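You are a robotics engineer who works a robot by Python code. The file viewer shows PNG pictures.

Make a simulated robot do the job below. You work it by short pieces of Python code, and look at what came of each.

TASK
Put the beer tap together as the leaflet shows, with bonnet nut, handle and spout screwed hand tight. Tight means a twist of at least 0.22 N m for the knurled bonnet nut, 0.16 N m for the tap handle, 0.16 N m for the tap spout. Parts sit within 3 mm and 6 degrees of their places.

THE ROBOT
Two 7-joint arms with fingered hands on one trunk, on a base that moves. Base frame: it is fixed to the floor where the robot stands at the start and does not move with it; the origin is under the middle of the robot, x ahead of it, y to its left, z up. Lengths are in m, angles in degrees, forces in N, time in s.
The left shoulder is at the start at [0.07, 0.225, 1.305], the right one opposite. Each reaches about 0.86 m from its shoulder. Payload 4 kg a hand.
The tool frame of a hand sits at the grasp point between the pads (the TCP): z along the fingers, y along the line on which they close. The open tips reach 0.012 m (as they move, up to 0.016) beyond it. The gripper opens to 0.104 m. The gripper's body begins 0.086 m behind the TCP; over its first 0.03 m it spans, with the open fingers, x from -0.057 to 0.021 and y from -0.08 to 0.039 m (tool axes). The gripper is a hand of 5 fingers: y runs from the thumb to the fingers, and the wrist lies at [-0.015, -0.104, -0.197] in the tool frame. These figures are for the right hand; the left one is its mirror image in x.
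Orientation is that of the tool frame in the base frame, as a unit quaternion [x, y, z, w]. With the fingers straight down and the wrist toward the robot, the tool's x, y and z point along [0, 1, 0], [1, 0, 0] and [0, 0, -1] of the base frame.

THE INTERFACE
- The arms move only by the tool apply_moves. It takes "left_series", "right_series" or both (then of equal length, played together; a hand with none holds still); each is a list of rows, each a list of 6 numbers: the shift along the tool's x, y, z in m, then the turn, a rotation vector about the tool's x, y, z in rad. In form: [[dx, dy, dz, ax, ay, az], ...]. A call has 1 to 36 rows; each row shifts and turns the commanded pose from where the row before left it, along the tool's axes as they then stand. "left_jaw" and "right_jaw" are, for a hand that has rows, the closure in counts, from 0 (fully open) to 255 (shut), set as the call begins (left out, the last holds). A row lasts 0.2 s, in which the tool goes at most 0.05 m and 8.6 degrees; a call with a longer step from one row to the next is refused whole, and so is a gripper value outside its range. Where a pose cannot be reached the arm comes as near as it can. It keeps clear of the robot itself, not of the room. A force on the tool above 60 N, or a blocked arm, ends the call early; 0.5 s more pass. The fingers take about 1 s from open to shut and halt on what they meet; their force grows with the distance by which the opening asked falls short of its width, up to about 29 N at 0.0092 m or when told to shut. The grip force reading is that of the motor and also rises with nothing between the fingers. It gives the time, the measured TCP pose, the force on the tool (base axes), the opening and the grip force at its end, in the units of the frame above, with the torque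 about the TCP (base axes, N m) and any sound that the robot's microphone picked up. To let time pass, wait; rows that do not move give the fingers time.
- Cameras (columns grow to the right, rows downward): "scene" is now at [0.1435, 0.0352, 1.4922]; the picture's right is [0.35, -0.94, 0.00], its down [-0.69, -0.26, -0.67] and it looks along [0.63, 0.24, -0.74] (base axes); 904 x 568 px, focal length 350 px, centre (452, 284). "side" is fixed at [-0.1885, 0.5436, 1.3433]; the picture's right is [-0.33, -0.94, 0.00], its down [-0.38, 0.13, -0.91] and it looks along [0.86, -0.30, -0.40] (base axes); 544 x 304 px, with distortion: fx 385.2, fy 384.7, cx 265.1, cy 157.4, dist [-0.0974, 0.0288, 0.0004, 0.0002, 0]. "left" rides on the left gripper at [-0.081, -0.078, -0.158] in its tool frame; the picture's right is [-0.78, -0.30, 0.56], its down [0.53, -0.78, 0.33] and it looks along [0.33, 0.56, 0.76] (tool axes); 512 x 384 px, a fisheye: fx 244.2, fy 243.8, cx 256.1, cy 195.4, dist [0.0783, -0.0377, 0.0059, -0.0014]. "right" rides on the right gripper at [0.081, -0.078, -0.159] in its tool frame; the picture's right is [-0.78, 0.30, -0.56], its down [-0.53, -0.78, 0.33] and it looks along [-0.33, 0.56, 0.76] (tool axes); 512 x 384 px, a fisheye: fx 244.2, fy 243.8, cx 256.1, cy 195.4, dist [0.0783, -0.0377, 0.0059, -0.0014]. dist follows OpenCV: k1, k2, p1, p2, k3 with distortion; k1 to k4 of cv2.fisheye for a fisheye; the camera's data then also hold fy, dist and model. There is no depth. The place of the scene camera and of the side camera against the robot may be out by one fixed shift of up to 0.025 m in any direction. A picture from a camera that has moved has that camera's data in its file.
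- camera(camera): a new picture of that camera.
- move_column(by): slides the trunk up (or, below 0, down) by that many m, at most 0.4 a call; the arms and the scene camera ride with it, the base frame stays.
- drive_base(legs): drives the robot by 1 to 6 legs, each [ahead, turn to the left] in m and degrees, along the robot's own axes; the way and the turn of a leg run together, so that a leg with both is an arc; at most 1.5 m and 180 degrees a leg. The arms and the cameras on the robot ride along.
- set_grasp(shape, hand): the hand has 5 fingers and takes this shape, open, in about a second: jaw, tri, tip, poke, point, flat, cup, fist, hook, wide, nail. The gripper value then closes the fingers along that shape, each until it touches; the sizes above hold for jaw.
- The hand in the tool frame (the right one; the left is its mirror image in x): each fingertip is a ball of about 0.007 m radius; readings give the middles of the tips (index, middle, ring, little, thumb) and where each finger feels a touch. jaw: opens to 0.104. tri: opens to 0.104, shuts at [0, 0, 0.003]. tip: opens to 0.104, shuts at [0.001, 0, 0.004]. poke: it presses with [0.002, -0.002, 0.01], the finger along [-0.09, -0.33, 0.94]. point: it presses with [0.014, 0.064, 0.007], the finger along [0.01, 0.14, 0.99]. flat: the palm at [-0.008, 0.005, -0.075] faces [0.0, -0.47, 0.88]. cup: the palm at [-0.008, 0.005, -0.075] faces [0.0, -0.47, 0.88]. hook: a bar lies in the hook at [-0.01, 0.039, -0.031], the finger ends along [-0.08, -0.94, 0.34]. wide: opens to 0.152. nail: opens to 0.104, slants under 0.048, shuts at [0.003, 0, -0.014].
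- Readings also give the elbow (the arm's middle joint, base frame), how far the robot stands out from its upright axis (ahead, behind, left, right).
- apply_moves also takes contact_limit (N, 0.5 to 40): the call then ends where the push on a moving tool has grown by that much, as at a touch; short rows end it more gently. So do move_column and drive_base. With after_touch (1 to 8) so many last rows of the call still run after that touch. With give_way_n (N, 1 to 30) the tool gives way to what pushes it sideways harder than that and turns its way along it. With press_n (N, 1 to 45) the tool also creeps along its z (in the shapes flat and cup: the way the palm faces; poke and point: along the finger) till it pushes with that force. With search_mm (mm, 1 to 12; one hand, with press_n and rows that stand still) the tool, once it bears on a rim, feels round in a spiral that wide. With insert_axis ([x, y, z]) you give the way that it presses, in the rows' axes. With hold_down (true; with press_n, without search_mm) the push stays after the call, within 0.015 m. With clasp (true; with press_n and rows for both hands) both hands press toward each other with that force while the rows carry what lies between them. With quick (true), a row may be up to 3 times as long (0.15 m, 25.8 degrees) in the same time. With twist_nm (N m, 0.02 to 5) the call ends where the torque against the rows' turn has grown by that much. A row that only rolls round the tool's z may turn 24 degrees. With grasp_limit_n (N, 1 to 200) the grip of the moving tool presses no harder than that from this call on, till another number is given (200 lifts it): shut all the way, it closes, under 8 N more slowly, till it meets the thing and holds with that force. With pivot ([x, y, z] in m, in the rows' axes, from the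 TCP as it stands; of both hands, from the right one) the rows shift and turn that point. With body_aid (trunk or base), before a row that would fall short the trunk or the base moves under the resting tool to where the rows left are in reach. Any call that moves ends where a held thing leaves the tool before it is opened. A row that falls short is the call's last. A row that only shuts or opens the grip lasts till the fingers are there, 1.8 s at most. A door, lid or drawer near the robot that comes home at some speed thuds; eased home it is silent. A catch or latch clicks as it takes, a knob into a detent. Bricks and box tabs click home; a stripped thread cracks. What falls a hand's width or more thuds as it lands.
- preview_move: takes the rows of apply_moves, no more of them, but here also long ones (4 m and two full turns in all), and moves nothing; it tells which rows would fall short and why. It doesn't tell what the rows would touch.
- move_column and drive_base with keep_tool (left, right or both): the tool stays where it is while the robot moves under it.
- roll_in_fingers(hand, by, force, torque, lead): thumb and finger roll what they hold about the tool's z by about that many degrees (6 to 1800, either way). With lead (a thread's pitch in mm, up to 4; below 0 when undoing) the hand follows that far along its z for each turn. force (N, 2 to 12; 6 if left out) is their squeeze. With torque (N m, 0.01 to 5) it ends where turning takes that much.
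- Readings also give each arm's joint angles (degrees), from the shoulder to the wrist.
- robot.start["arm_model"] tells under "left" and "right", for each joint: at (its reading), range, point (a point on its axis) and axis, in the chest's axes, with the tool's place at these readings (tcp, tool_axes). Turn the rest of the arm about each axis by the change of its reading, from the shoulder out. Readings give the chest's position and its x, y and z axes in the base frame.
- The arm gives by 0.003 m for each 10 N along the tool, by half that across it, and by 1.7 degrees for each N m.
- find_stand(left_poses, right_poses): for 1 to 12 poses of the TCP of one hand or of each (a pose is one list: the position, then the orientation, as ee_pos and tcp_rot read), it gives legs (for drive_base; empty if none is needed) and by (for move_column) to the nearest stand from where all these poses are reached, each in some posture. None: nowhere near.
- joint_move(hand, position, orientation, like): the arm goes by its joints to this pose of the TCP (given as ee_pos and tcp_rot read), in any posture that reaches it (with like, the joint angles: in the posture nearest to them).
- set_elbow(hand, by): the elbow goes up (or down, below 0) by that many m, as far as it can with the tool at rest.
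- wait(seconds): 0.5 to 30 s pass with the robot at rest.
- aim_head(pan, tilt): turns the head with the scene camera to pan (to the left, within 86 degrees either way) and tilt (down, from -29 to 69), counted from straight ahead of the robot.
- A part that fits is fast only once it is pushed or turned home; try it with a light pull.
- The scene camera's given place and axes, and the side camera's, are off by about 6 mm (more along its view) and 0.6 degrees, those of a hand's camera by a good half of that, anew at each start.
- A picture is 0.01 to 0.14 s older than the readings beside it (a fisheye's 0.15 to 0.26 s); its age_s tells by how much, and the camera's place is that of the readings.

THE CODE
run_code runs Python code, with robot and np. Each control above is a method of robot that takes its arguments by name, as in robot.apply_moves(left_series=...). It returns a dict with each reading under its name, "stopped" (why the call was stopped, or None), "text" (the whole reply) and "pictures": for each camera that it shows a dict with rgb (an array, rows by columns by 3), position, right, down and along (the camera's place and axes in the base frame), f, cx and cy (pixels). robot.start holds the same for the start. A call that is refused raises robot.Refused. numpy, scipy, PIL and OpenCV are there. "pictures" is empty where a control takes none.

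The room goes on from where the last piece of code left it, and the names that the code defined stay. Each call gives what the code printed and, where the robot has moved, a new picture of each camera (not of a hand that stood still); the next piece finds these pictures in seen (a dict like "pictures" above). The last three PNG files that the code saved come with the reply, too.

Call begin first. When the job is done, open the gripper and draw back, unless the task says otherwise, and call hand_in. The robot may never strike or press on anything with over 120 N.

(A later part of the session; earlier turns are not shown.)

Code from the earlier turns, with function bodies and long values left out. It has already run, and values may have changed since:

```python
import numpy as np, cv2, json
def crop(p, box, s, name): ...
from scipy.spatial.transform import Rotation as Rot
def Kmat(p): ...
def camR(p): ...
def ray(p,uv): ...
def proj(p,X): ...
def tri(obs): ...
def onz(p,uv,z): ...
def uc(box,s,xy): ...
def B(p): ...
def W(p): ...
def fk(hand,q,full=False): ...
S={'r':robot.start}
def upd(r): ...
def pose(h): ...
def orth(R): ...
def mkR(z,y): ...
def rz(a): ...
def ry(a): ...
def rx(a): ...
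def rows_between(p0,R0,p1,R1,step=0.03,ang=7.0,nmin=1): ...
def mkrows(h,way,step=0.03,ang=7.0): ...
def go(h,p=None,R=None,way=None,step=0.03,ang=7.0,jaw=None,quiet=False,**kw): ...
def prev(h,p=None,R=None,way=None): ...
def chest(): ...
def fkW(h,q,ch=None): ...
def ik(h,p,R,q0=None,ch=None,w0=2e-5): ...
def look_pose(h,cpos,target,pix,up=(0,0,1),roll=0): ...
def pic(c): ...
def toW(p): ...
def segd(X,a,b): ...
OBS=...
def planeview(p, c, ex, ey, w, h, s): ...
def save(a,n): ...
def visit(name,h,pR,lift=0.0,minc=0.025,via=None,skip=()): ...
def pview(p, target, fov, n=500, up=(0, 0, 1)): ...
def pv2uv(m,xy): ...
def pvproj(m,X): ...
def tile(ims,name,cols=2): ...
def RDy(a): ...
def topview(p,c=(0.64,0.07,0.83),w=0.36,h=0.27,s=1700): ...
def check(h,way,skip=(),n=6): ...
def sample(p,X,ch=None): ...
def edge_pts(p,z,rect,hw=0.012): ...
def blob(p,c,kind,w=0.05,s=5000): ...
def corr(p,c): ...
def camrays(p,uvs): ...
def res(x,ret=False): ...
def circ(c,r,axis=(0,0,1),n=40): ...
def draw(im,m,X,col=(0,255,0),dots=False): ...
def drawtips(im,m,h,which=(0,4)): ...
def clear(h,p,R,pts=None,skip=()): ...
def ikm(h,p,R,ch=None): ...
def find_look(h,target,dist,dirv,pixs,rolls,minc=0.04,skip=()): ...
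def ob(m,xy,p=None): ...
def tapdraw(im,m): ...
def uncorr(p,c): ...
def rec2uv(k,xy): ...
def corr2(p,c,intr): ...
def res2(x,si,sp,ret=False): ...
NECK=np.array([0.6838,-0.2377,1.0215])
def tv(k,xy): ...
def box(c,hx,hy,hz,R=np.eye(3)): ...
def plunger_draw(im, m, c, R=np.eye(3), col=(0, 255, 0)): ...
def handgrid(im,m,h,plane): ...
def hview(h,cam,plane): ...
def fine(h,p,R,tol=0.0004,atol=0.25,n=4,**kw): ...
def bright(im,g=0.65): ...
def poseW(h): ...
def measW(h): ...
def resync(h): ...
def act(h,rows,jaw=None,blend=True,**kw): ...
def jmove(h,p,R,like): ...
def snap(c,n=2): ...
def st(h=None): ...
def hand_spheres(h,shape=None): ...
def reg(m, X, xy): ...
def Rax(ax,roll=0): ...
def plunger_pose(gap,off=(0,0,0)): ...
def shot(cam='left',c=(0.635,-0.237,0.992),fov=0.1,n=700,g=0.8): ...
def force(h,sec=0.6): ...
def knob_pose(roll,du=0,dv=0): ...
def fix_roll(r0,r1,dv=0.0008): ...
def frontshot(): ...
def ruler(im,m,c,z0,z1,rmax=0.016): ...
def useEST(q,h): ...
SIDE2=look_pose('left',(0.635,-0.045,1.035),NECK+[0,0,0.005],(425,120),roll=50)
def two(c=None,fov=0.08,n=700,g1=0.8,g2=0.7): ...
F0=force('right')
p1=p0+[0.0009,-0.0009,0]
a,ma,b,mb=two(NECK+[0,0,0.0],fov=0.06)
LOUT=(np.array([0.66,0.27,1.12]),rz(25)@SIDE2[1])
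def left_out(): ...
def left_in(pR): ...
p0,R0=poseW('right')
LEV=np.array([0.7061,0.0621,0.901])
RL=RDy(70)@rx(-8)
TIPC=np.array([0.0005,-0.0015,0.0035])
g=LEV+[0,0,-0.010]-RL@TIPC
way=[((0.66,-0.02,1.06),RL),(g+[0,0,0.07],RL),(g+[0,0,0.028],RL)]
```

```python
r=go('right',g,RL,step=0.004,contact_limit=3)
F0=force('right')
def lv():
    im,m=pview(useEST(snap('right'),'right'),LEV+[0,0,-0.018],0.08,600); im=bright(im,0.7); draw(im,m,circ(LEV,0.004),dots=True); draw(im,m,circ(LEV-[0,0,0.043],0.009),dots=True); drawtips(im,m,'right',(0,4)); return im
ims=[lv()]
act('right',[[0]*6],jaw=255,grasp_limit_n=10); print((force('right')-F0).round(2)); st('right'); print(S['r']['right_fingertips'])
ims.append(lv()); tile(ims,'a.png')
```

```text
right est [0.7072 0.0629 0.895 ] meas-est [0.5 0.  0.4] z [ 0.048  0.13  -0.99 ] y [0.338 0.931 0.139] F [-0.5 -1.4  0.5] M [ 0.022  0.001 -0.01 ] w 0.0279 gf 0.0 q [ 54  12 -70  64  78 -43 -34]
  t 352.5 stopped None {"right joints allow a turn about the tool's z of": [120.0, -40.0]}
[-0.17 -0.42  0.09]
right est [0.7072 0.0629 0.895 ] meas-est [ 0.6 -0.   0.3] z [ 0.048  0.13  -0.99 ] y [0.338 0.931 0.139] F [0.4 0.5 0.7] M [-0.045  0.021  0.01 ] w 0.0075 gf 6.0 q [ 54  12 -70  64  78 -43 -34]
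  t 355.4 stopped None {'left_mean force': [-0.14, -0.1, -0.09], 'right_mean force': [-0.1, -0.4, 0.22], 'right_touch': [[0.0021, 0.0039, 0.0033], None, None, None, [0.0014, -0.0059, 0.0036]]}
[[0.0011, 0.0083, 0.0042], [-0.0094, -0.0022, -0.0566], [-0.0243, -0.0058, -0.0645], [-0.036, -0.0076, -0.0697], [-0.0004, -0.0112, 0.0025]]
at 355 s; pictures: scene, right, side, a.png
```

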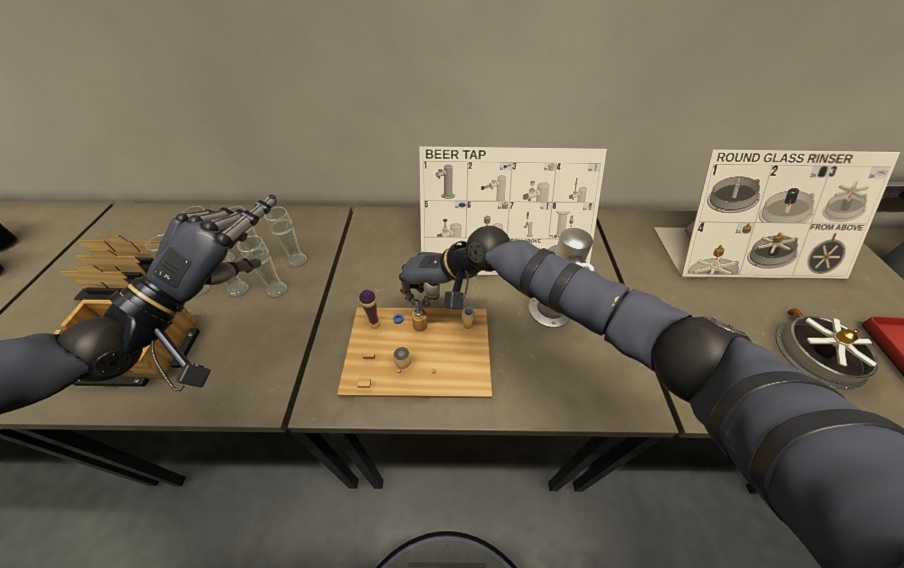

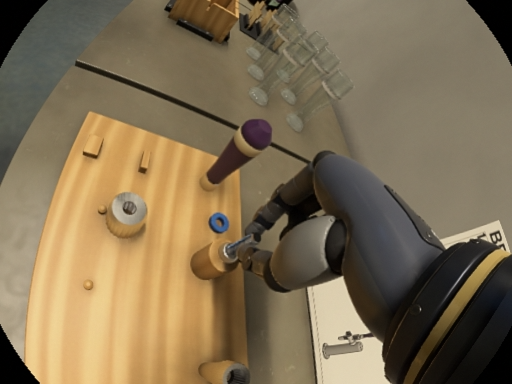

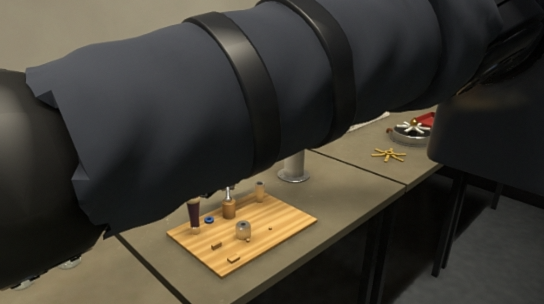

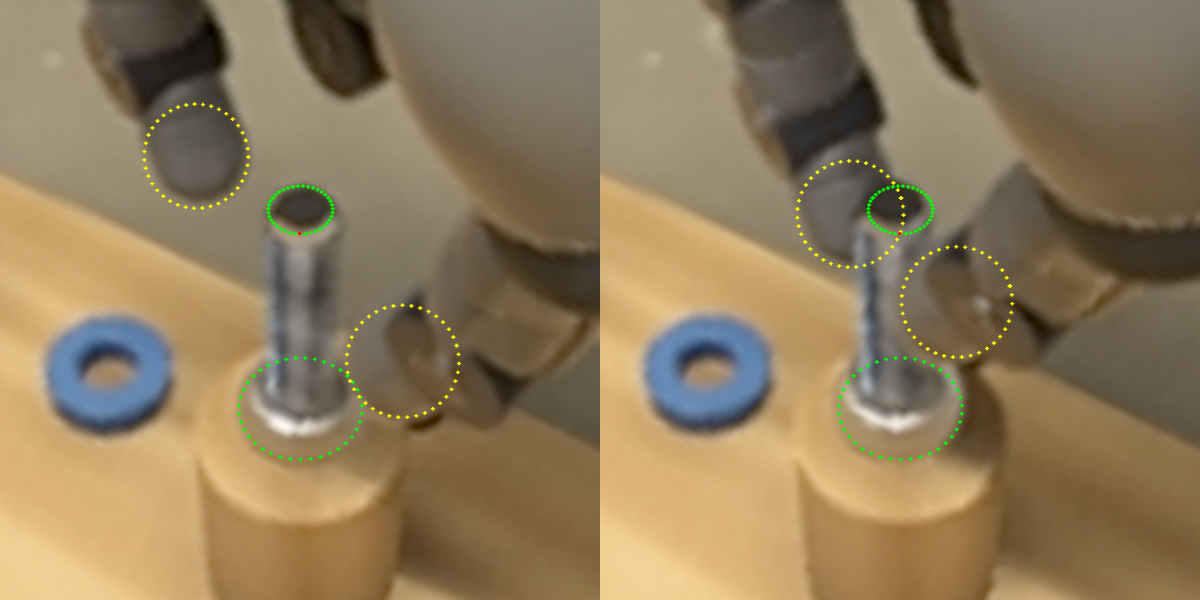

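```python
p0,R0=poseW('right'); ims=[]
for dz in (0.01,0.025,0.05):
    r=go('right',p0+[0,0,dz],R0,step=0.003,contact_limit=4,quiet=True)
    print(dz,r['stopped'],(force('right')-F0).round(2),S['r']['right_grip_width'],S['r']['right_grip_force'],S['r'].get('right_touch'))
    im,m=pview(useEST(snap('right'),'right'),LEV+[0,0,dz-0.04],0.1,500); im=bright(im,0.7); draw(im,m,circ(LEV+[0,0,dz],0.0047),dots=True); draw(im,m,circ(LEV+[0,0,dz-0.043],0.009),dots=True); ims.append(im)
    if r['stopped']: break
tile(ims,'a.png',3)
```

```text
0.01 None [ 0.23 -0.38 -0.63] 0.0081 5.6 [[0.0017, 0.0041, 0.0025], None, None, None, [0.0024, -0.0063, 0.003]]
0.025 None [ 0.18 -0.47 -0.57] 0.0081 5.6 [[0.0019, 0.0042, 0.0034], None, None, None, [0.0024, -0.0054, 0.0029]]
0.05 None [-0.09 -0.41 -0.81] 0.0081 5.5 [[0.002, 0.0048, 0.0037], None, None, None, [0.002, -0.0061, 0.0031]]
at 362 s; pictures: scene, right, side, a.png
```

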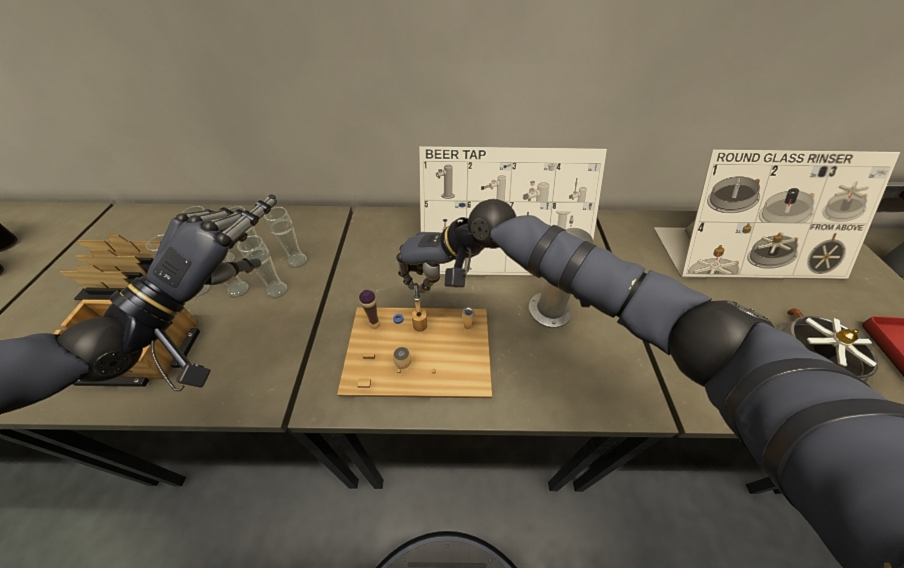

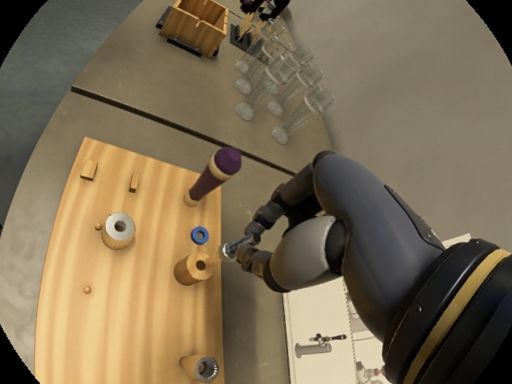

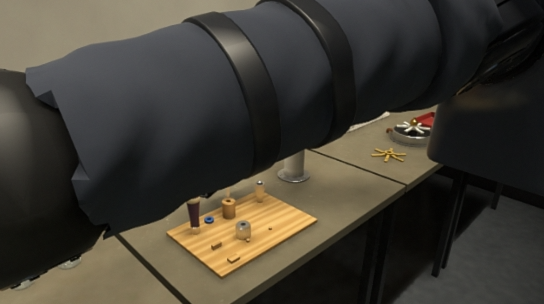

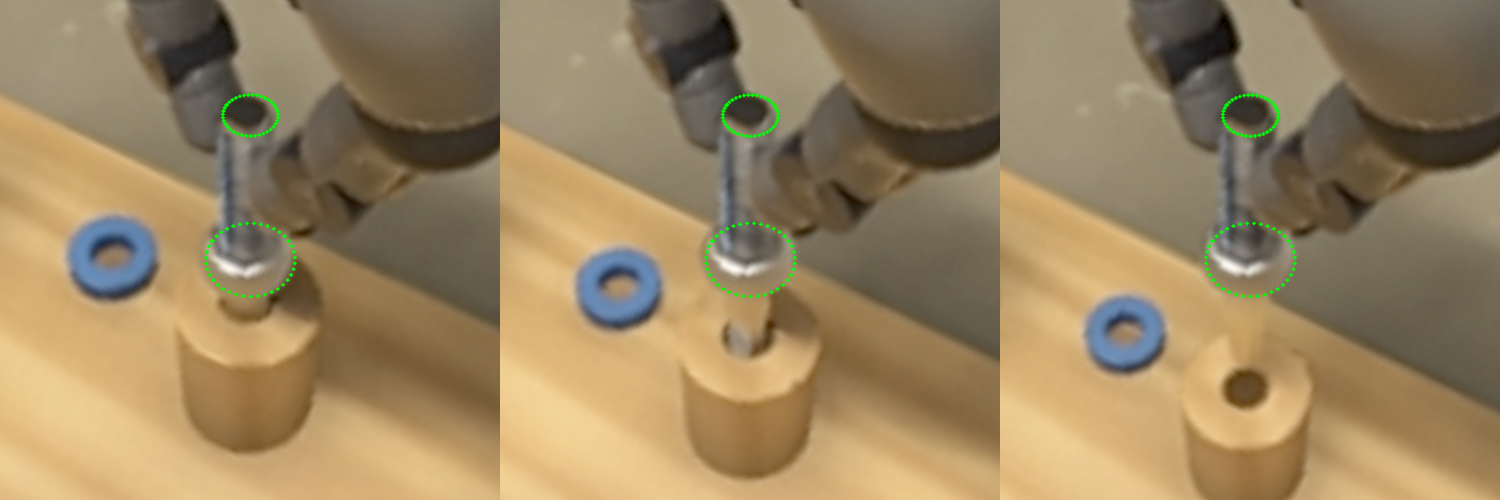

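```python
OBS['lever']=((0.706,0.062,0.81),(0.706,0.062,0.84),0.016)
off=g-LEV; hover=np.r_[NECK[:2]+off[:2],1.1185]
p0,R0=poseW('right')
way=[(np.r_[p0[0]-0.01,p0[1]-0.02,1.13],RL),(hover+[0,0,0.012],RL),(hover,RL)]
if check('right',way)>0.02: go('right',way=way,step=0.012)
SIDE3=look_pose('left',(0.645,-0.045,1.045),NECK+[0,0,0.025],(425,120),roll=50)
left_in(SIDE3); st('right')
a,ma,b,mb=two(NECK+[0,0,0.045],fov=0.13,n=750)
ruler(a,ma,NECK,1.02,1.12,0.02); draw(b,mb,circ(NECK+[0,0,0.004],0.012),(255,0,0),True); draw(b,mb,[np.r_[NECK[:2],z] for z in np.arange(1.03,1.125,0.01)],dots=True)
tile([a,b],'a.png')
```

```text
clearance {'neck': 0.081, 'column': 0.084, 'handle': 0.086, 'faucet': 0.1} reach ok
right est [ 0.6851 -0.2375  1.1172] meas-est [1.1 0.8 0.1] z [ 0.043  0.13  -0.991] y [0.34  0.93  0.137] F [ 0.5 -0.4 -0.5] M [-0.031  0.004  0.06 ] w 0.0061 gf 9.9 q [ 62  54 -51  88 104 -72 -44]
  t 371.0 stopped None {'right_touch': [[0.0006, 0.004, 0.0032], None, None, None, [0.0012, -0.0058, 0.0031]], "right joints allow a turn about the tool's z of": [200.0, -130.0]}
clearance {'other': 0.063, 'column': 0.087, 'faucet': 0.114, 'handle': 0.118} reach ok
right est [ 0.6851 -0.2375  1.1172] meas-est [0.9 0.9 0.2] z [ 0.043  0.13  -0.991] y [0.34  0.93  0.137] F [-1.2  0.2 -0.2] M [-0.001  0.022 -0.02 ] w 0.0061 gf 9.9 q [ 62  54 -51  88 104 -72 -44]
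  t 375.3 stopped None {'left_mean force': [-0.33, 0.17, -0.02], 'right_mean force': [-0.02, 0.09, -0.34], 'right_touch': [[0.0007, 0.0032, 0.0032], None, None, None, [0.0013, -0.0053, 0.0029]]}
at 375 s; pictures: scene, right, left, side, a.png
```

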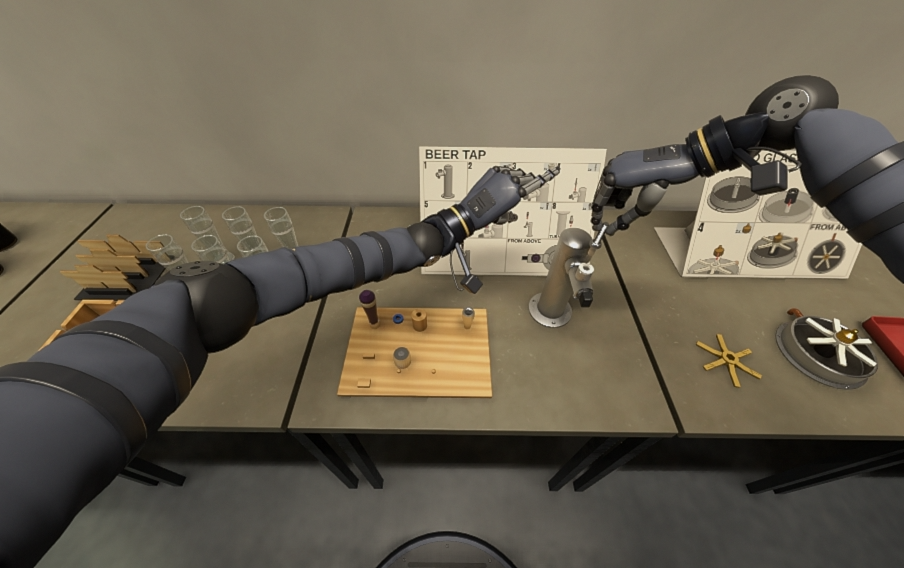

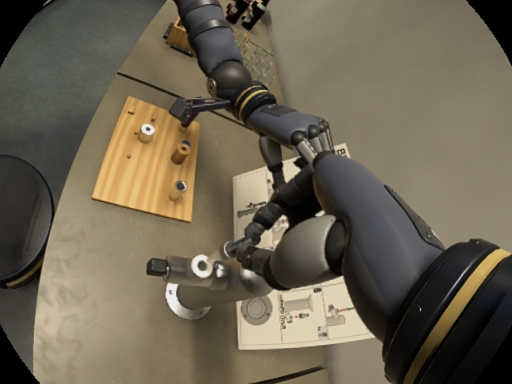

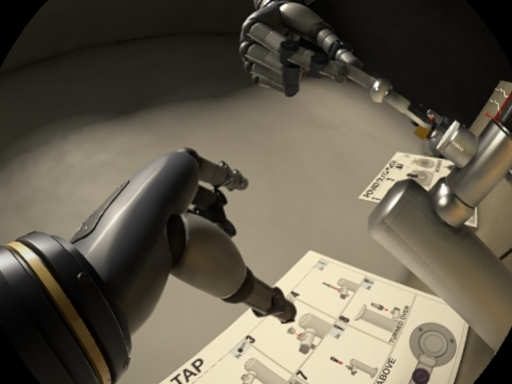

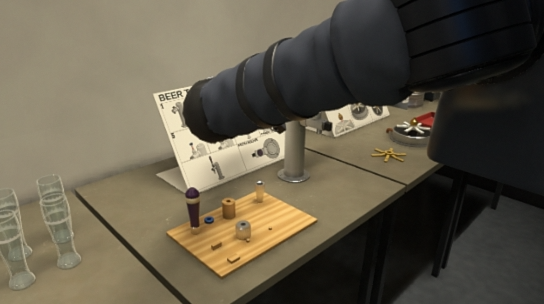

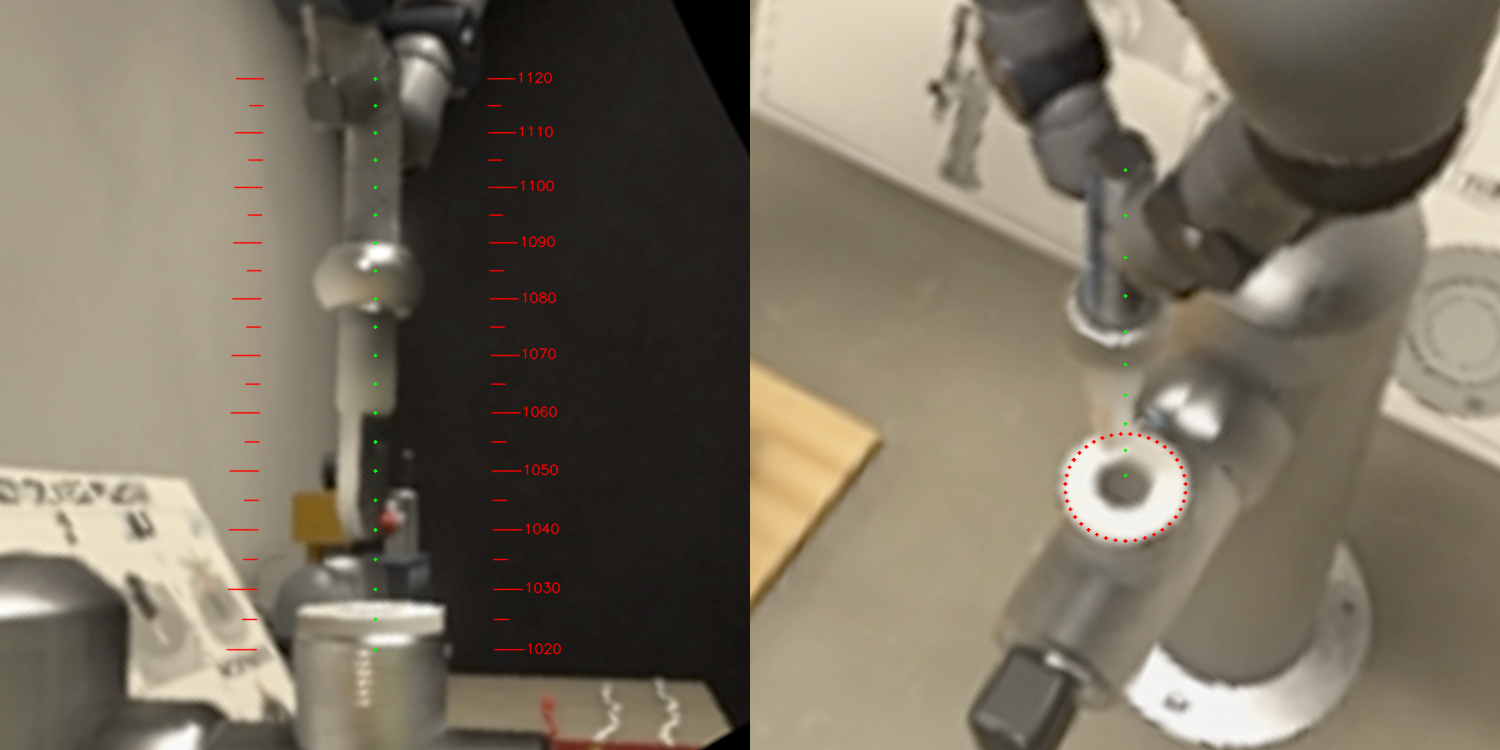

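```python
p0,R0=poseW('right')
piv=np.r_[NECK[:2],p0[2]]
def yawed(a,dz=0,du=0): return piv+rz(a)@(p0-piv)+[du,0,dz], rz(a)@R0
ims=[];TV={}
for a in (30,15,0,-15,-30,-45,-60,-75):
    p,R=yawed(a,0.02)
    c=clear('right',p,R)
    if min(c.values())<0.02: print('skip',a,c); continue
    if not robot.preview_move(right_series=mkrows('right',[(p,R)],0.1,25))['text'].startswith('every'): print('no reach',a); continue
    go('right',p,R,step=0.005,ang=4,quiet=True); force('right',0.5)
    s=snap('left',3); TV[a]=s; im,m=pview(s,np.r_[NECK[:2],1.085],0.07,390); im=bright(im,0.6); cv2.putText(im,str(a),(5,20),0,0.7,(255,0,0),2); ims.append(im)
tile(ims,'a.png',4); st('right')
```

```text
right est [ 0.6841 -0.2388  1.1373] meas-est [-1.   0.2  0.2] z [ 0.137 -0.008 -0.99 ] y [ 0.987 -0.086  0.138] F [ 0.3  0.3 -0.4] M [ 0.031 -0.004 -0.02 ] w 0.0058 gf 10.1 q [ 65  55 -58 118  43 -84  59]
  t 389.3 stopped None {'left_mean force': [0.24, 0.07, -0.06], 'right_mean force': [0.04, -0.19, -0.59], 'right_touch': [[0.0004, 0.0037, 0.0029], None, None, None, [0.0016, -0.0046, 0.003]]}
at 389 s; pictures: scene, right, side, a.png
```

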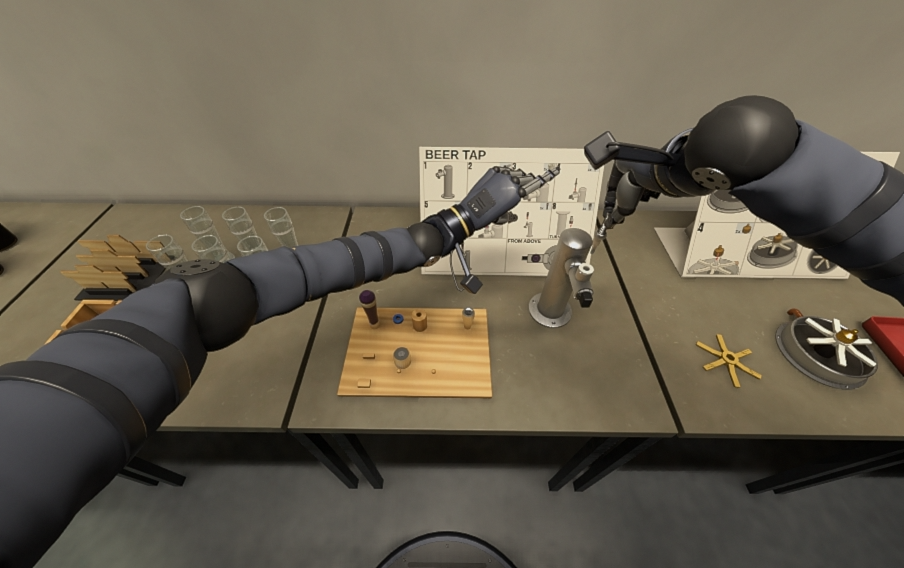

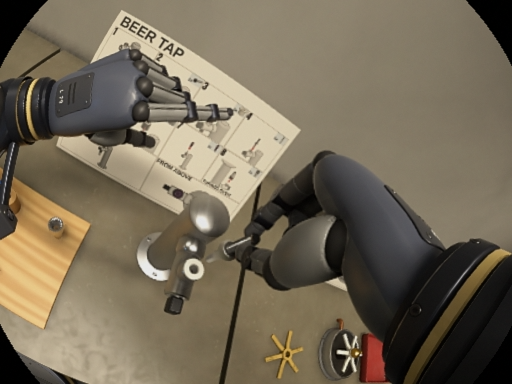

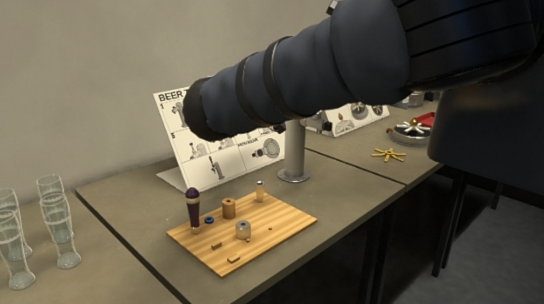

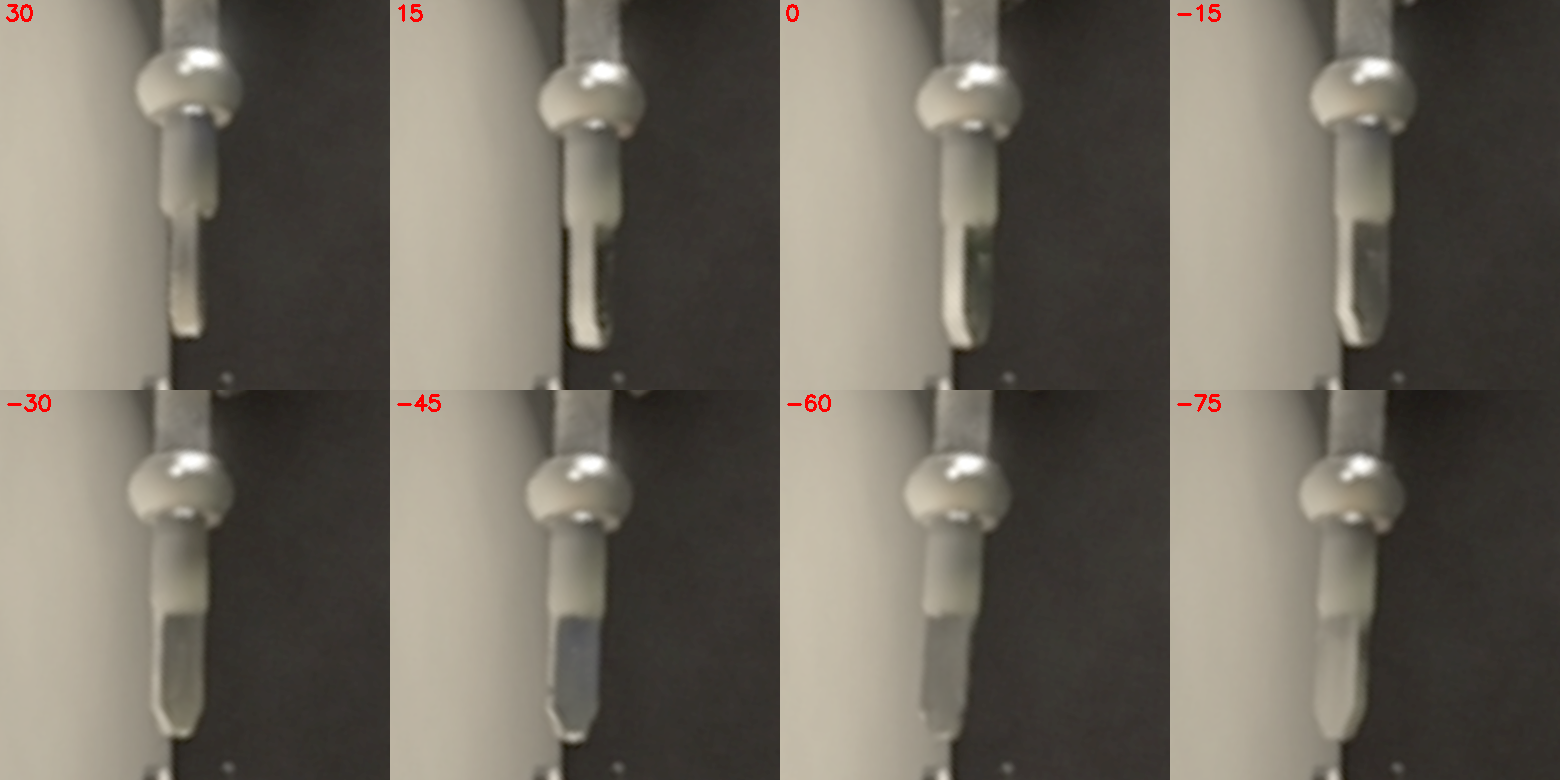

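```python
p,R=yawed(-70.7,0.0); go('right',p,R,step=0.005,ang=2); force('right')
CL=NECK+[0,0,0.042]
a,ma=shot('left',CL,0.12,780,0.65); ruler(a,ma,NECK,1.02,1.12,0.02)
o1=find_look('left',NECK+[0,0,0.03],0.21,(-1,0.12,-0.05),[(420,130),(400,220),(450,190)],range(-20,61,20),minc=0.045)
save(a,'a.png')
```

```text
right est [ 0.6846 -0.2393  1.1169] meas-est [ 0.4 -1.1 -0.8] z [ 0.137  0.001 -0.991] y [ 0.991 -0.014  0.137] F [ 0.  -0.2 -0.7] M [-0.022 -0.023 -0.01 ] w 0.0058 gf 9.5 q [ 62  56 -58 117  43 -78  56]
  t 390.9 stopped None {'right_touch': [[0.0013, 0.0039, 0.003], None, None, None, [0.0018, -0.0052, 0.0034]], "right joints allow a turn about the tool's z of": [120.0, -210.0]}
0 (420, 130) -20 [ 0.63  -0.145  0.942] [ 0.84 -0.26 -0.48] [0.5  0.72 0.48] [ 13. -16. -62.  68. 100.  76. -42.] {'knob': 0.074, 'stub': 0.083, 'faucet': 0.085, 'table': 0.097}
1 (420, 130) 0 [ 0.632 -0.114  0.978] [ 0.86 -0.07 -0.51] [0.46 0.52 0.71] [ 16. -11. -65.  75.  98.  81. -63.] {'knob': 0.09, 'faucet': 0.097, 'stub': 0.101, 'neck': 0.111}
2 (420, 130) 20 [ 0.632 -0.097  1.022] [ 0.88  0.11 -0.46] [0.42 0.25 0.87] [ 15. -10. -64.  82.  91.  78. -85.] {'knob': 0.111, 'faucet': 0.114, 'stub': 0.125, 'neck': 0.127}
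3 (420, 130) 40 [ 0.63  -0.096  1.069] [ 0.89  0.27 -0.36] [ 0.38 -0.05  0.92] [  18.   -9.  -66.   87.   89.   77. -107.] {'other': 0.111, 'knob': 0.128, 'faucet': 0.132, 'neck': 0.142}
4 (420, 130) 60 [ 0.626 -0.111  1.114] [ 0.9   0.39 -0.21] [ 0.35 -0.36  0.87] [  22.   -9.  -69.   89.   90.   75. -129.] {'other': 0.071, 'knob': 0.144, 'faucet': 0.15, 'neck': 0.153}
5 (400, 220) 0 [ 0.653 -0.13   1.03 ] [ 0.97 -0.17 -0.19] [0.25 0.52 0.81] [ 18. -12. -64.  68.  81.  77. -47.] {'faucet': 0.055, 'knob': 0.055, 'stub': 0.066, 'neck': 0.067}
6 (400, 220) 20 [ 0.651 -0.13   1.066] [ 0.98 -0.08 -0.2 ] [0.21 0.22 0.95] [ 19.  -8. -65.  77.  79.  70. -69.] {'faucet': 0.074, 'knob': 0.074, 'neck': 0.083, 'stub': 0.085}
7 (400, 220) 40 [ 0.648 -0.142  1.101] [ 0.99 -0.   -0.17] [ 0.17 -0.11  0.98] [ 21.  -7. -65.  84.  80.  62. -92.] {'other': 0.062, 'knob': 0.091, 'faucet': 0.093, 'neck': 0.094}
8 (450, 190) -20 [ 0.631 -0.12   0.968] [ 0.94 -0.11 -0.33] [0.28 0.8  0.53] [ 14. -19. -60.  61.  89.  85. -33.] {'knob': 0.068, 'faucet': 0.076, 'stub': 0.078, 'neck': 0.09}
9 (450, 190) 0 [ 0.632 -0.099  1.011] [ 0.95  0.01 -0.3 ] [0.24 0.57 0.78] [ 14. -14. -62.  70.  82.  84. -54.] {'knob': 0.088, 'faucet': 0.092, 'stub': 0.101, 'neck': 0.105}
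10 (450, 190) 20 [ 0.63  -0.094  1.058] [ 0.96  0.13 -0.24] [0.2  0.28 0.94] [ 17. -10. -65.  78.  79.  82. -76.] {'knob': 0.107, 'faucet': 0.11, 'neck': 0.121, 'stub': 0.122}
11 (450, 190) 40 [ 0.626 -0.105  1.104] [ 0.97  0.21 -0.14] [ 0.15 -0.06  0.99] [ 13. -11. -60.  84.  68.  68. -95.] {'other': 0.079, 'knob': 0.123, 'faucet': 0.128, 'neck': 0.133}
at 391 s; pictures: scene, right, side, a.png
```

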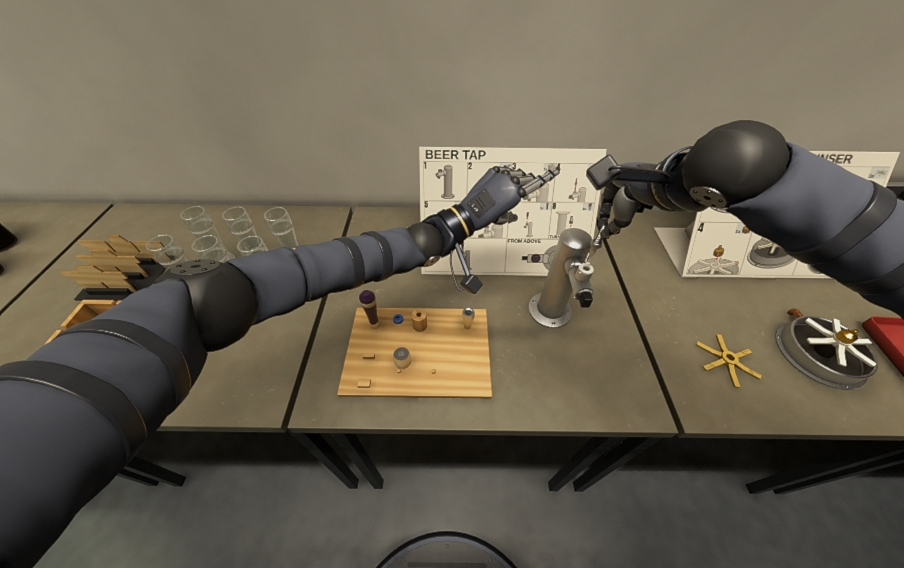

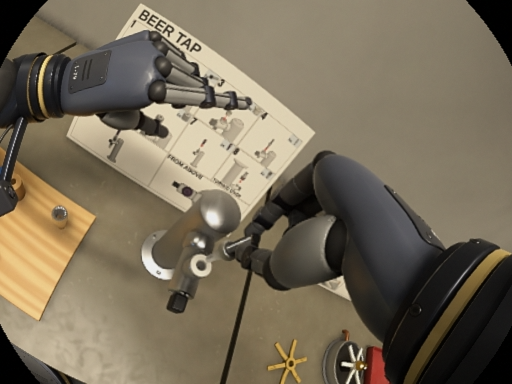

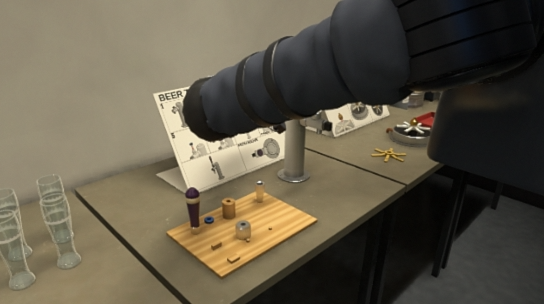

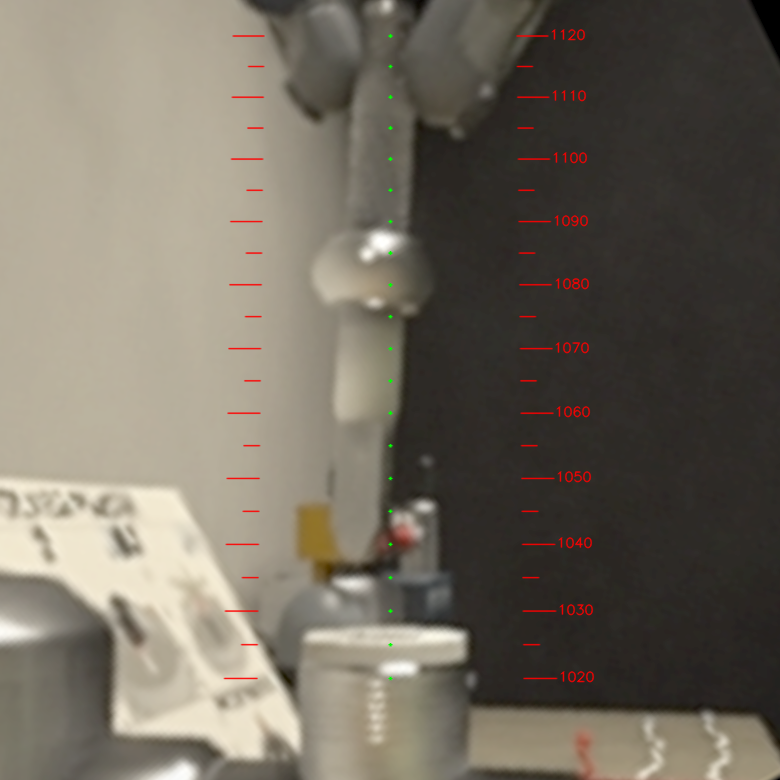

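```python
FRONT2=o1[2]
def left_side_to_front(F):
    p0,R0=poseW('left'); way=[(p0+[-0.05,0.06,0.0],None),(F[0]+[0.01,0.04,0.03],F[1]),F]
    assert check('left',way)>0.03; go('left',way=way,quiet=True); force('left')
left_side_to_front(FRONT2)
b,mb=shot('left',CL,0.12,780,0.75); ruler(b,mb,NECK,1.02,1.12,0.02); save(b,'a.png'); st()
```

```text
clearance {'other': 0.082, 'column': 0.093, 'handle': 0.108, 'knob': 0.111} reach ok
left est [ 0.6326 -0.0959  1.0222] meas-est [-1.4 -0.5 -1.2] z [ 0.881  0.11  -0.459] y [0.421 0.255 0.87 ] F [-0.4  0.7  0. ] M [0.027 0.01  0.   ] w 0.1041 gf 0.0 q [ 31  -5 -82  83 111  96 -82]
right est [ 0.6846 -0.2393  1.1169] meas-est [ 0.3 -1.2 -0.4] z [ 0.137  0.001 -0.991] y [ 0.991 -0.014  0.137] F [0.2 0.5 0.6] M [ 0.009 -0.004  0.   ] w 0.0063 gf 10.2 q [ 62  56 -58 117  43 -78  56]
  t 396.2 stopped None {'left_mean force': [0.09, -0.04, -0.34], 'right_mean force': [-0.23, 0.04, -0.34], 'right_touch': [[0.0008, 0.0039, 0.0029], None, None, None, [0.0012, -0.0049, 0.0032]]}
at 396 s; pictures: scene, left, side, a.png
```

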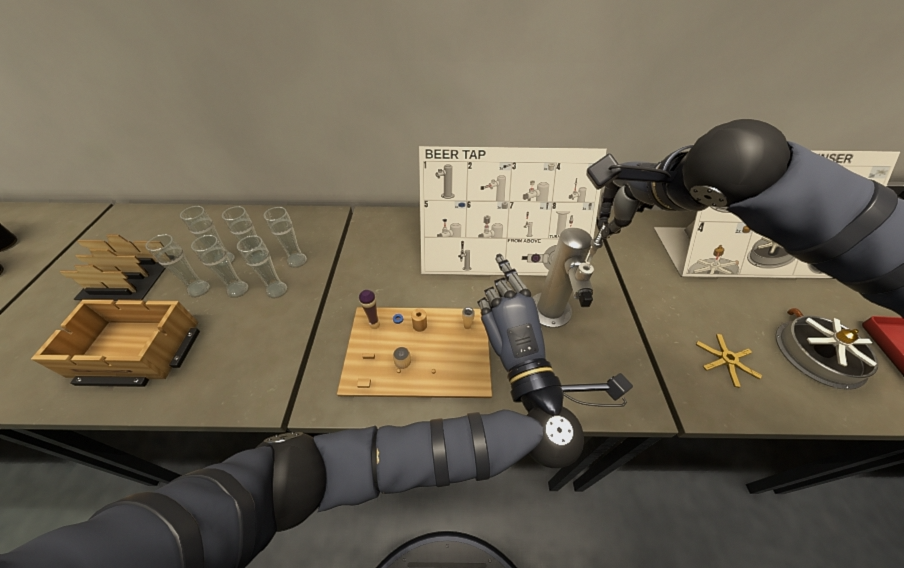

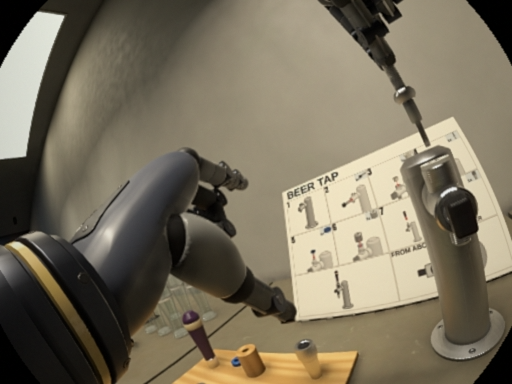

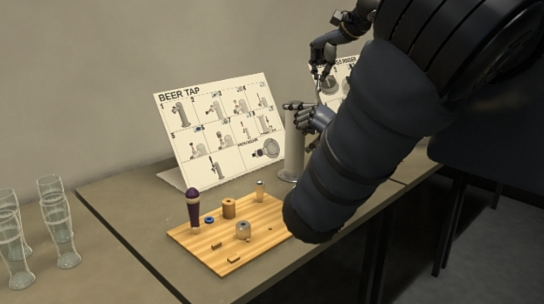

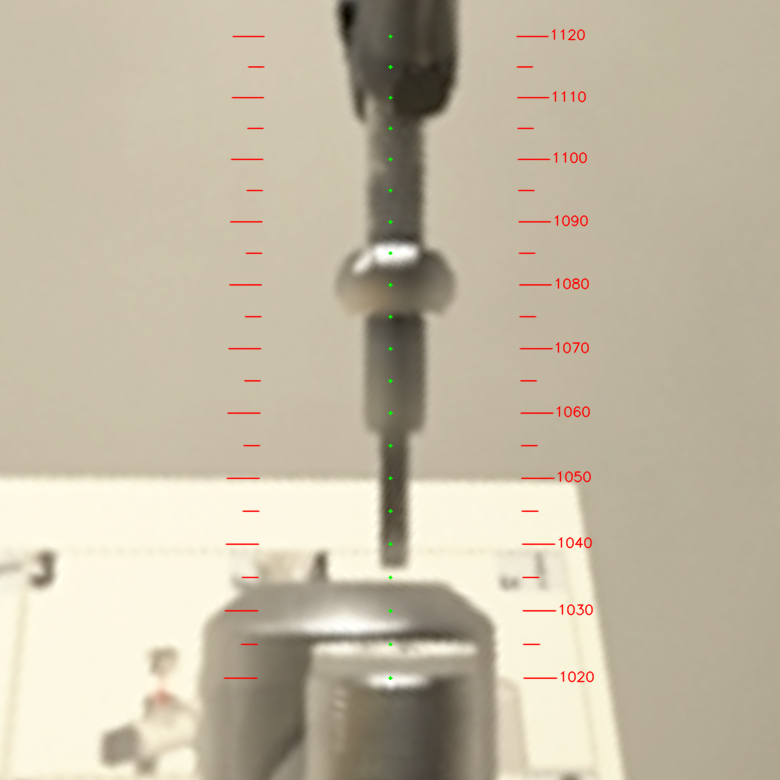

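```python
ST=NECK+[0,0,0.004]
qa=reg(ma,ST,(385,636)); qb=reg(mb,ST,(395,649))
Xb,e1=tri([ob(ma,(373,272),qa),ob(mb,(396,285),qb)]); Xt,e2=tri([ob(ma,(356,560),qa),ob(mb,(394,567),qb)]); Xs,e3=tri([ob(ma,(383,130),qa),ob(mb,(396,143),qb)])
print(Xb,e1,Xt,e2,Xs,e3)
ax=(Xs-Xt)/np.linalg.norm(Xs-Xt); print(np.degrees(np.arcsin(ax)))
def align(a,b):
    a=np.array(a,float);b=np.array(b,float); c=np.cross(a,b); s=np.linalg.norm(c)
    return Rot.from_rotvec(c/s*np.arctan2(s,a@b)).as_matrix() if s>1e-9 else np.eye(3)
p0,R0=poseW('right'); HT=R0.T@(Xt-p0); RL2=rz(3)@align(ax,[0,0,1])@R0
def lever_pose(ztip,d=(0,0)): return np.array([ST[0]+d[0],ST[1]+d[1],ztip])-RL2@HT
go('right',lever_pose(ST[2]+0.004),RL2,step=0.002,ang=1); F0=force('right')
b,mb=shot('left',CL-[0,0,0.008],0.11,700,0.75); ruler(b,mb,NECK,1.02,1.10,0.02)
c,mc=shot('right',ST+[0,0,0.015],0.07,700,0.8); draw(c,mc,circ(ST,0.012),(255,0,0),True); draw(c,mc,[np.r_[NECK[:2],z] for z in np.arange(1.0295,1.11,0.01)],dots=True)
tile([b,c],'a.png')
```

```text
reg shift mm [-0.8 -0.1 -0.7]
reg shift mm [0.2 0.7 1.3]
[ 0.6858 -0.2382  1.0815] [0.1, 0.1] [ 0.6884 -0.2381  1.0373] [0.4, 0.4] [ 0.6842 -0.2379  1.104 ] [0.1, 0.1]
[-3.6019  0.1722 86.394 ]
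right est [ 0.6849 -0.2389  1.1094] meas-est [-0.5  0.2  0.5] z [ 0.074  0.008 -0.997] y [0.997 0.037 0.075] F [ 0.3 -0.5 -0.6] M [ 0.026  0.032 -0.02 ] w 0.0063 gf 9.8 q [ 64  56 -60 115  48 -77  52]
  t 397.5 stopped None {'right_touch': [[0.0003, 0.0042, 0.0026], None, None, None, [0.0012, -0.0044, 0.0031]], "right joints allow a turn about the tool's z of": [130.0, -200.0]}
at 398 s; pictures: scene, right, side, a.png
```

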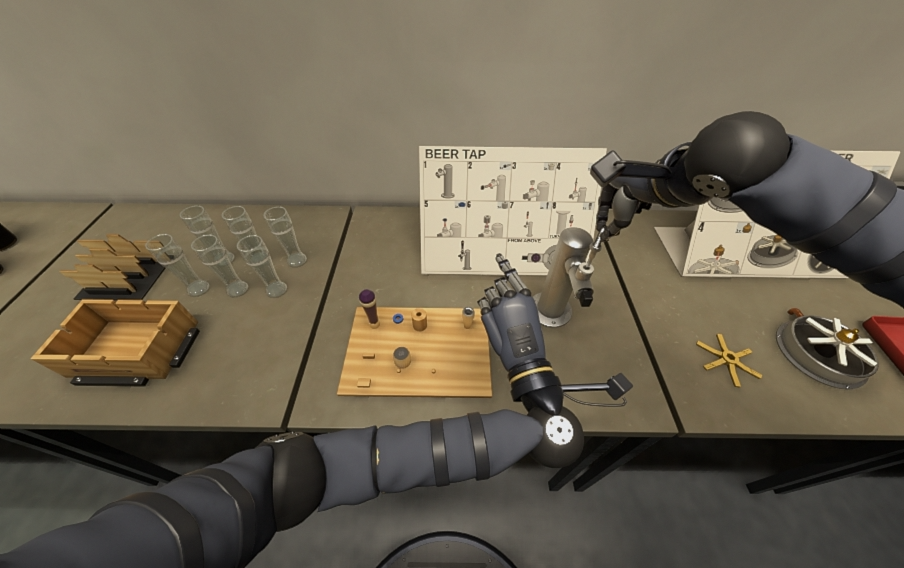

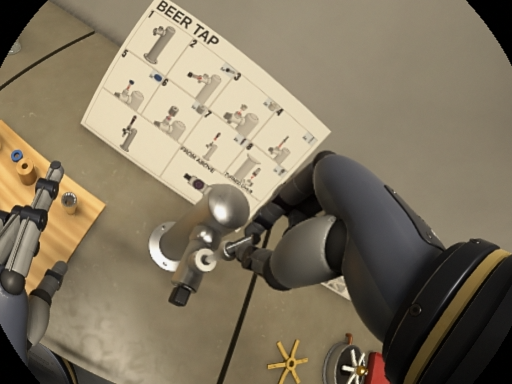

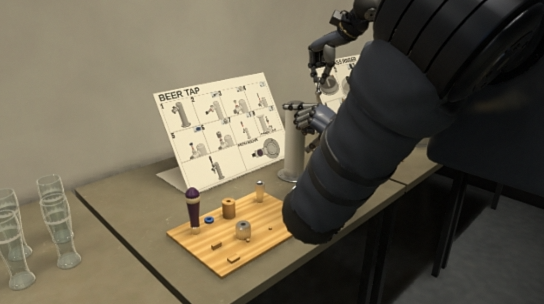

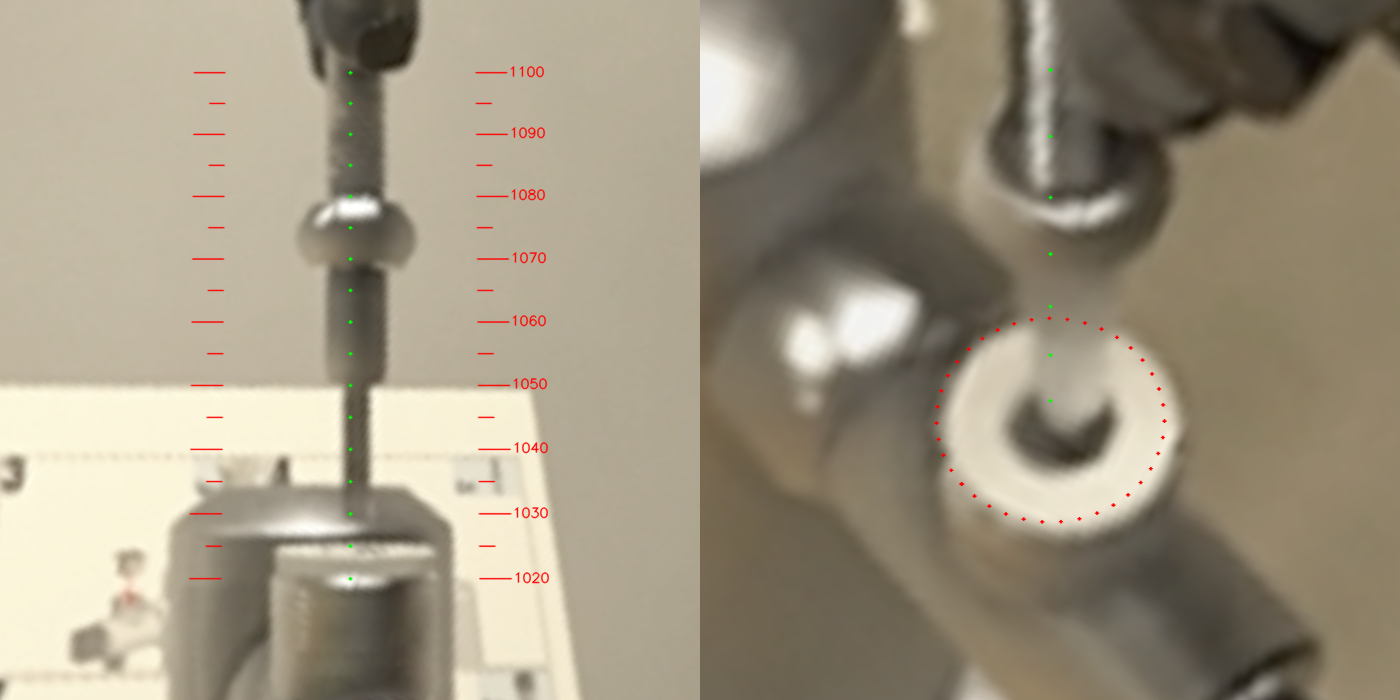

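```python
dxy=(0.0006,0.0002)
go('right',lever_pose(ST[2]+0.003,dxy),RL2,quiet=True)
for zt in (1.018,1.008,1.000,0.994,0.989,0.985,0.982):
    p=lever_pose(zt,dxy); r=go('right',p,RL2,step=0.0012,contact_limit=2.5,quiet=True)
    print(zt,r['stopped'] and 'STOP',(force('right')-F0).round(2),((measW('right')[0]-p)*1000).round(1),S['r']['right_grip_width'])
    if r['stopped'] or (force('right')-F0)[2]>2: break
b,mb=shot('left',NECK+[0,0,0.015],0.1,700,0.75); ruler(b,mb,NECK,1.02,1.07,0.02)
c,mc=shot('right',ST+[0,0,0.015],0.07,700,0.8)
tile([b,c],'a.png'); st('right')
```

```text
1.018 None [-0.26  0.08  0.11] [-0.8 -1.7 -0.4] 0.0063
1.008 None [0.36 0.32 0.18] [-0.3 -1.5 -0.9] 0.0063
1.0 None [ 0.16  0.41 -0.06] [-1.6 -2.1 -0.7] 0.0063
0.994 None [0.2  0.55 0.08] [-0.9 -0.1 -0.7] 0.0063
0.989 None [0.24 0.44 0.04] [ 0.4 -0.6 -0.4] 0.0063
0.985 None [-0.04  0.8   1.26] [-1.2  0.1  1.2] 0.0063
0.982 STOP [-0.47  0.1   1.63] [-0.6  0.4  4.1] 0.0063
right est [ 0.685  -0.2383  1.0659] meas-est [ 0.1 -0.   0. ] z [ 0.073  0.006 -0.997] y [0.996 0.042 0.073] F [-0.8  0.8  2.1] M [-0.013 -0.027  0.   ] w 0.0063 gf 9.7 q [ 59  56 -61 113  44 -72  52]
  t 417.3 stopped None {'left_mean force': [-0.12, 0.48, 0.18], 'right_mean force': [-0.42, -0.52, 1.1], 'right_touch': [[0.0014, 0.0037, 0.0028], None, None, None, [0.0008, -0.0053, 0.003]]}
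at 417 s; pictures: scene, right, side, a.png
```

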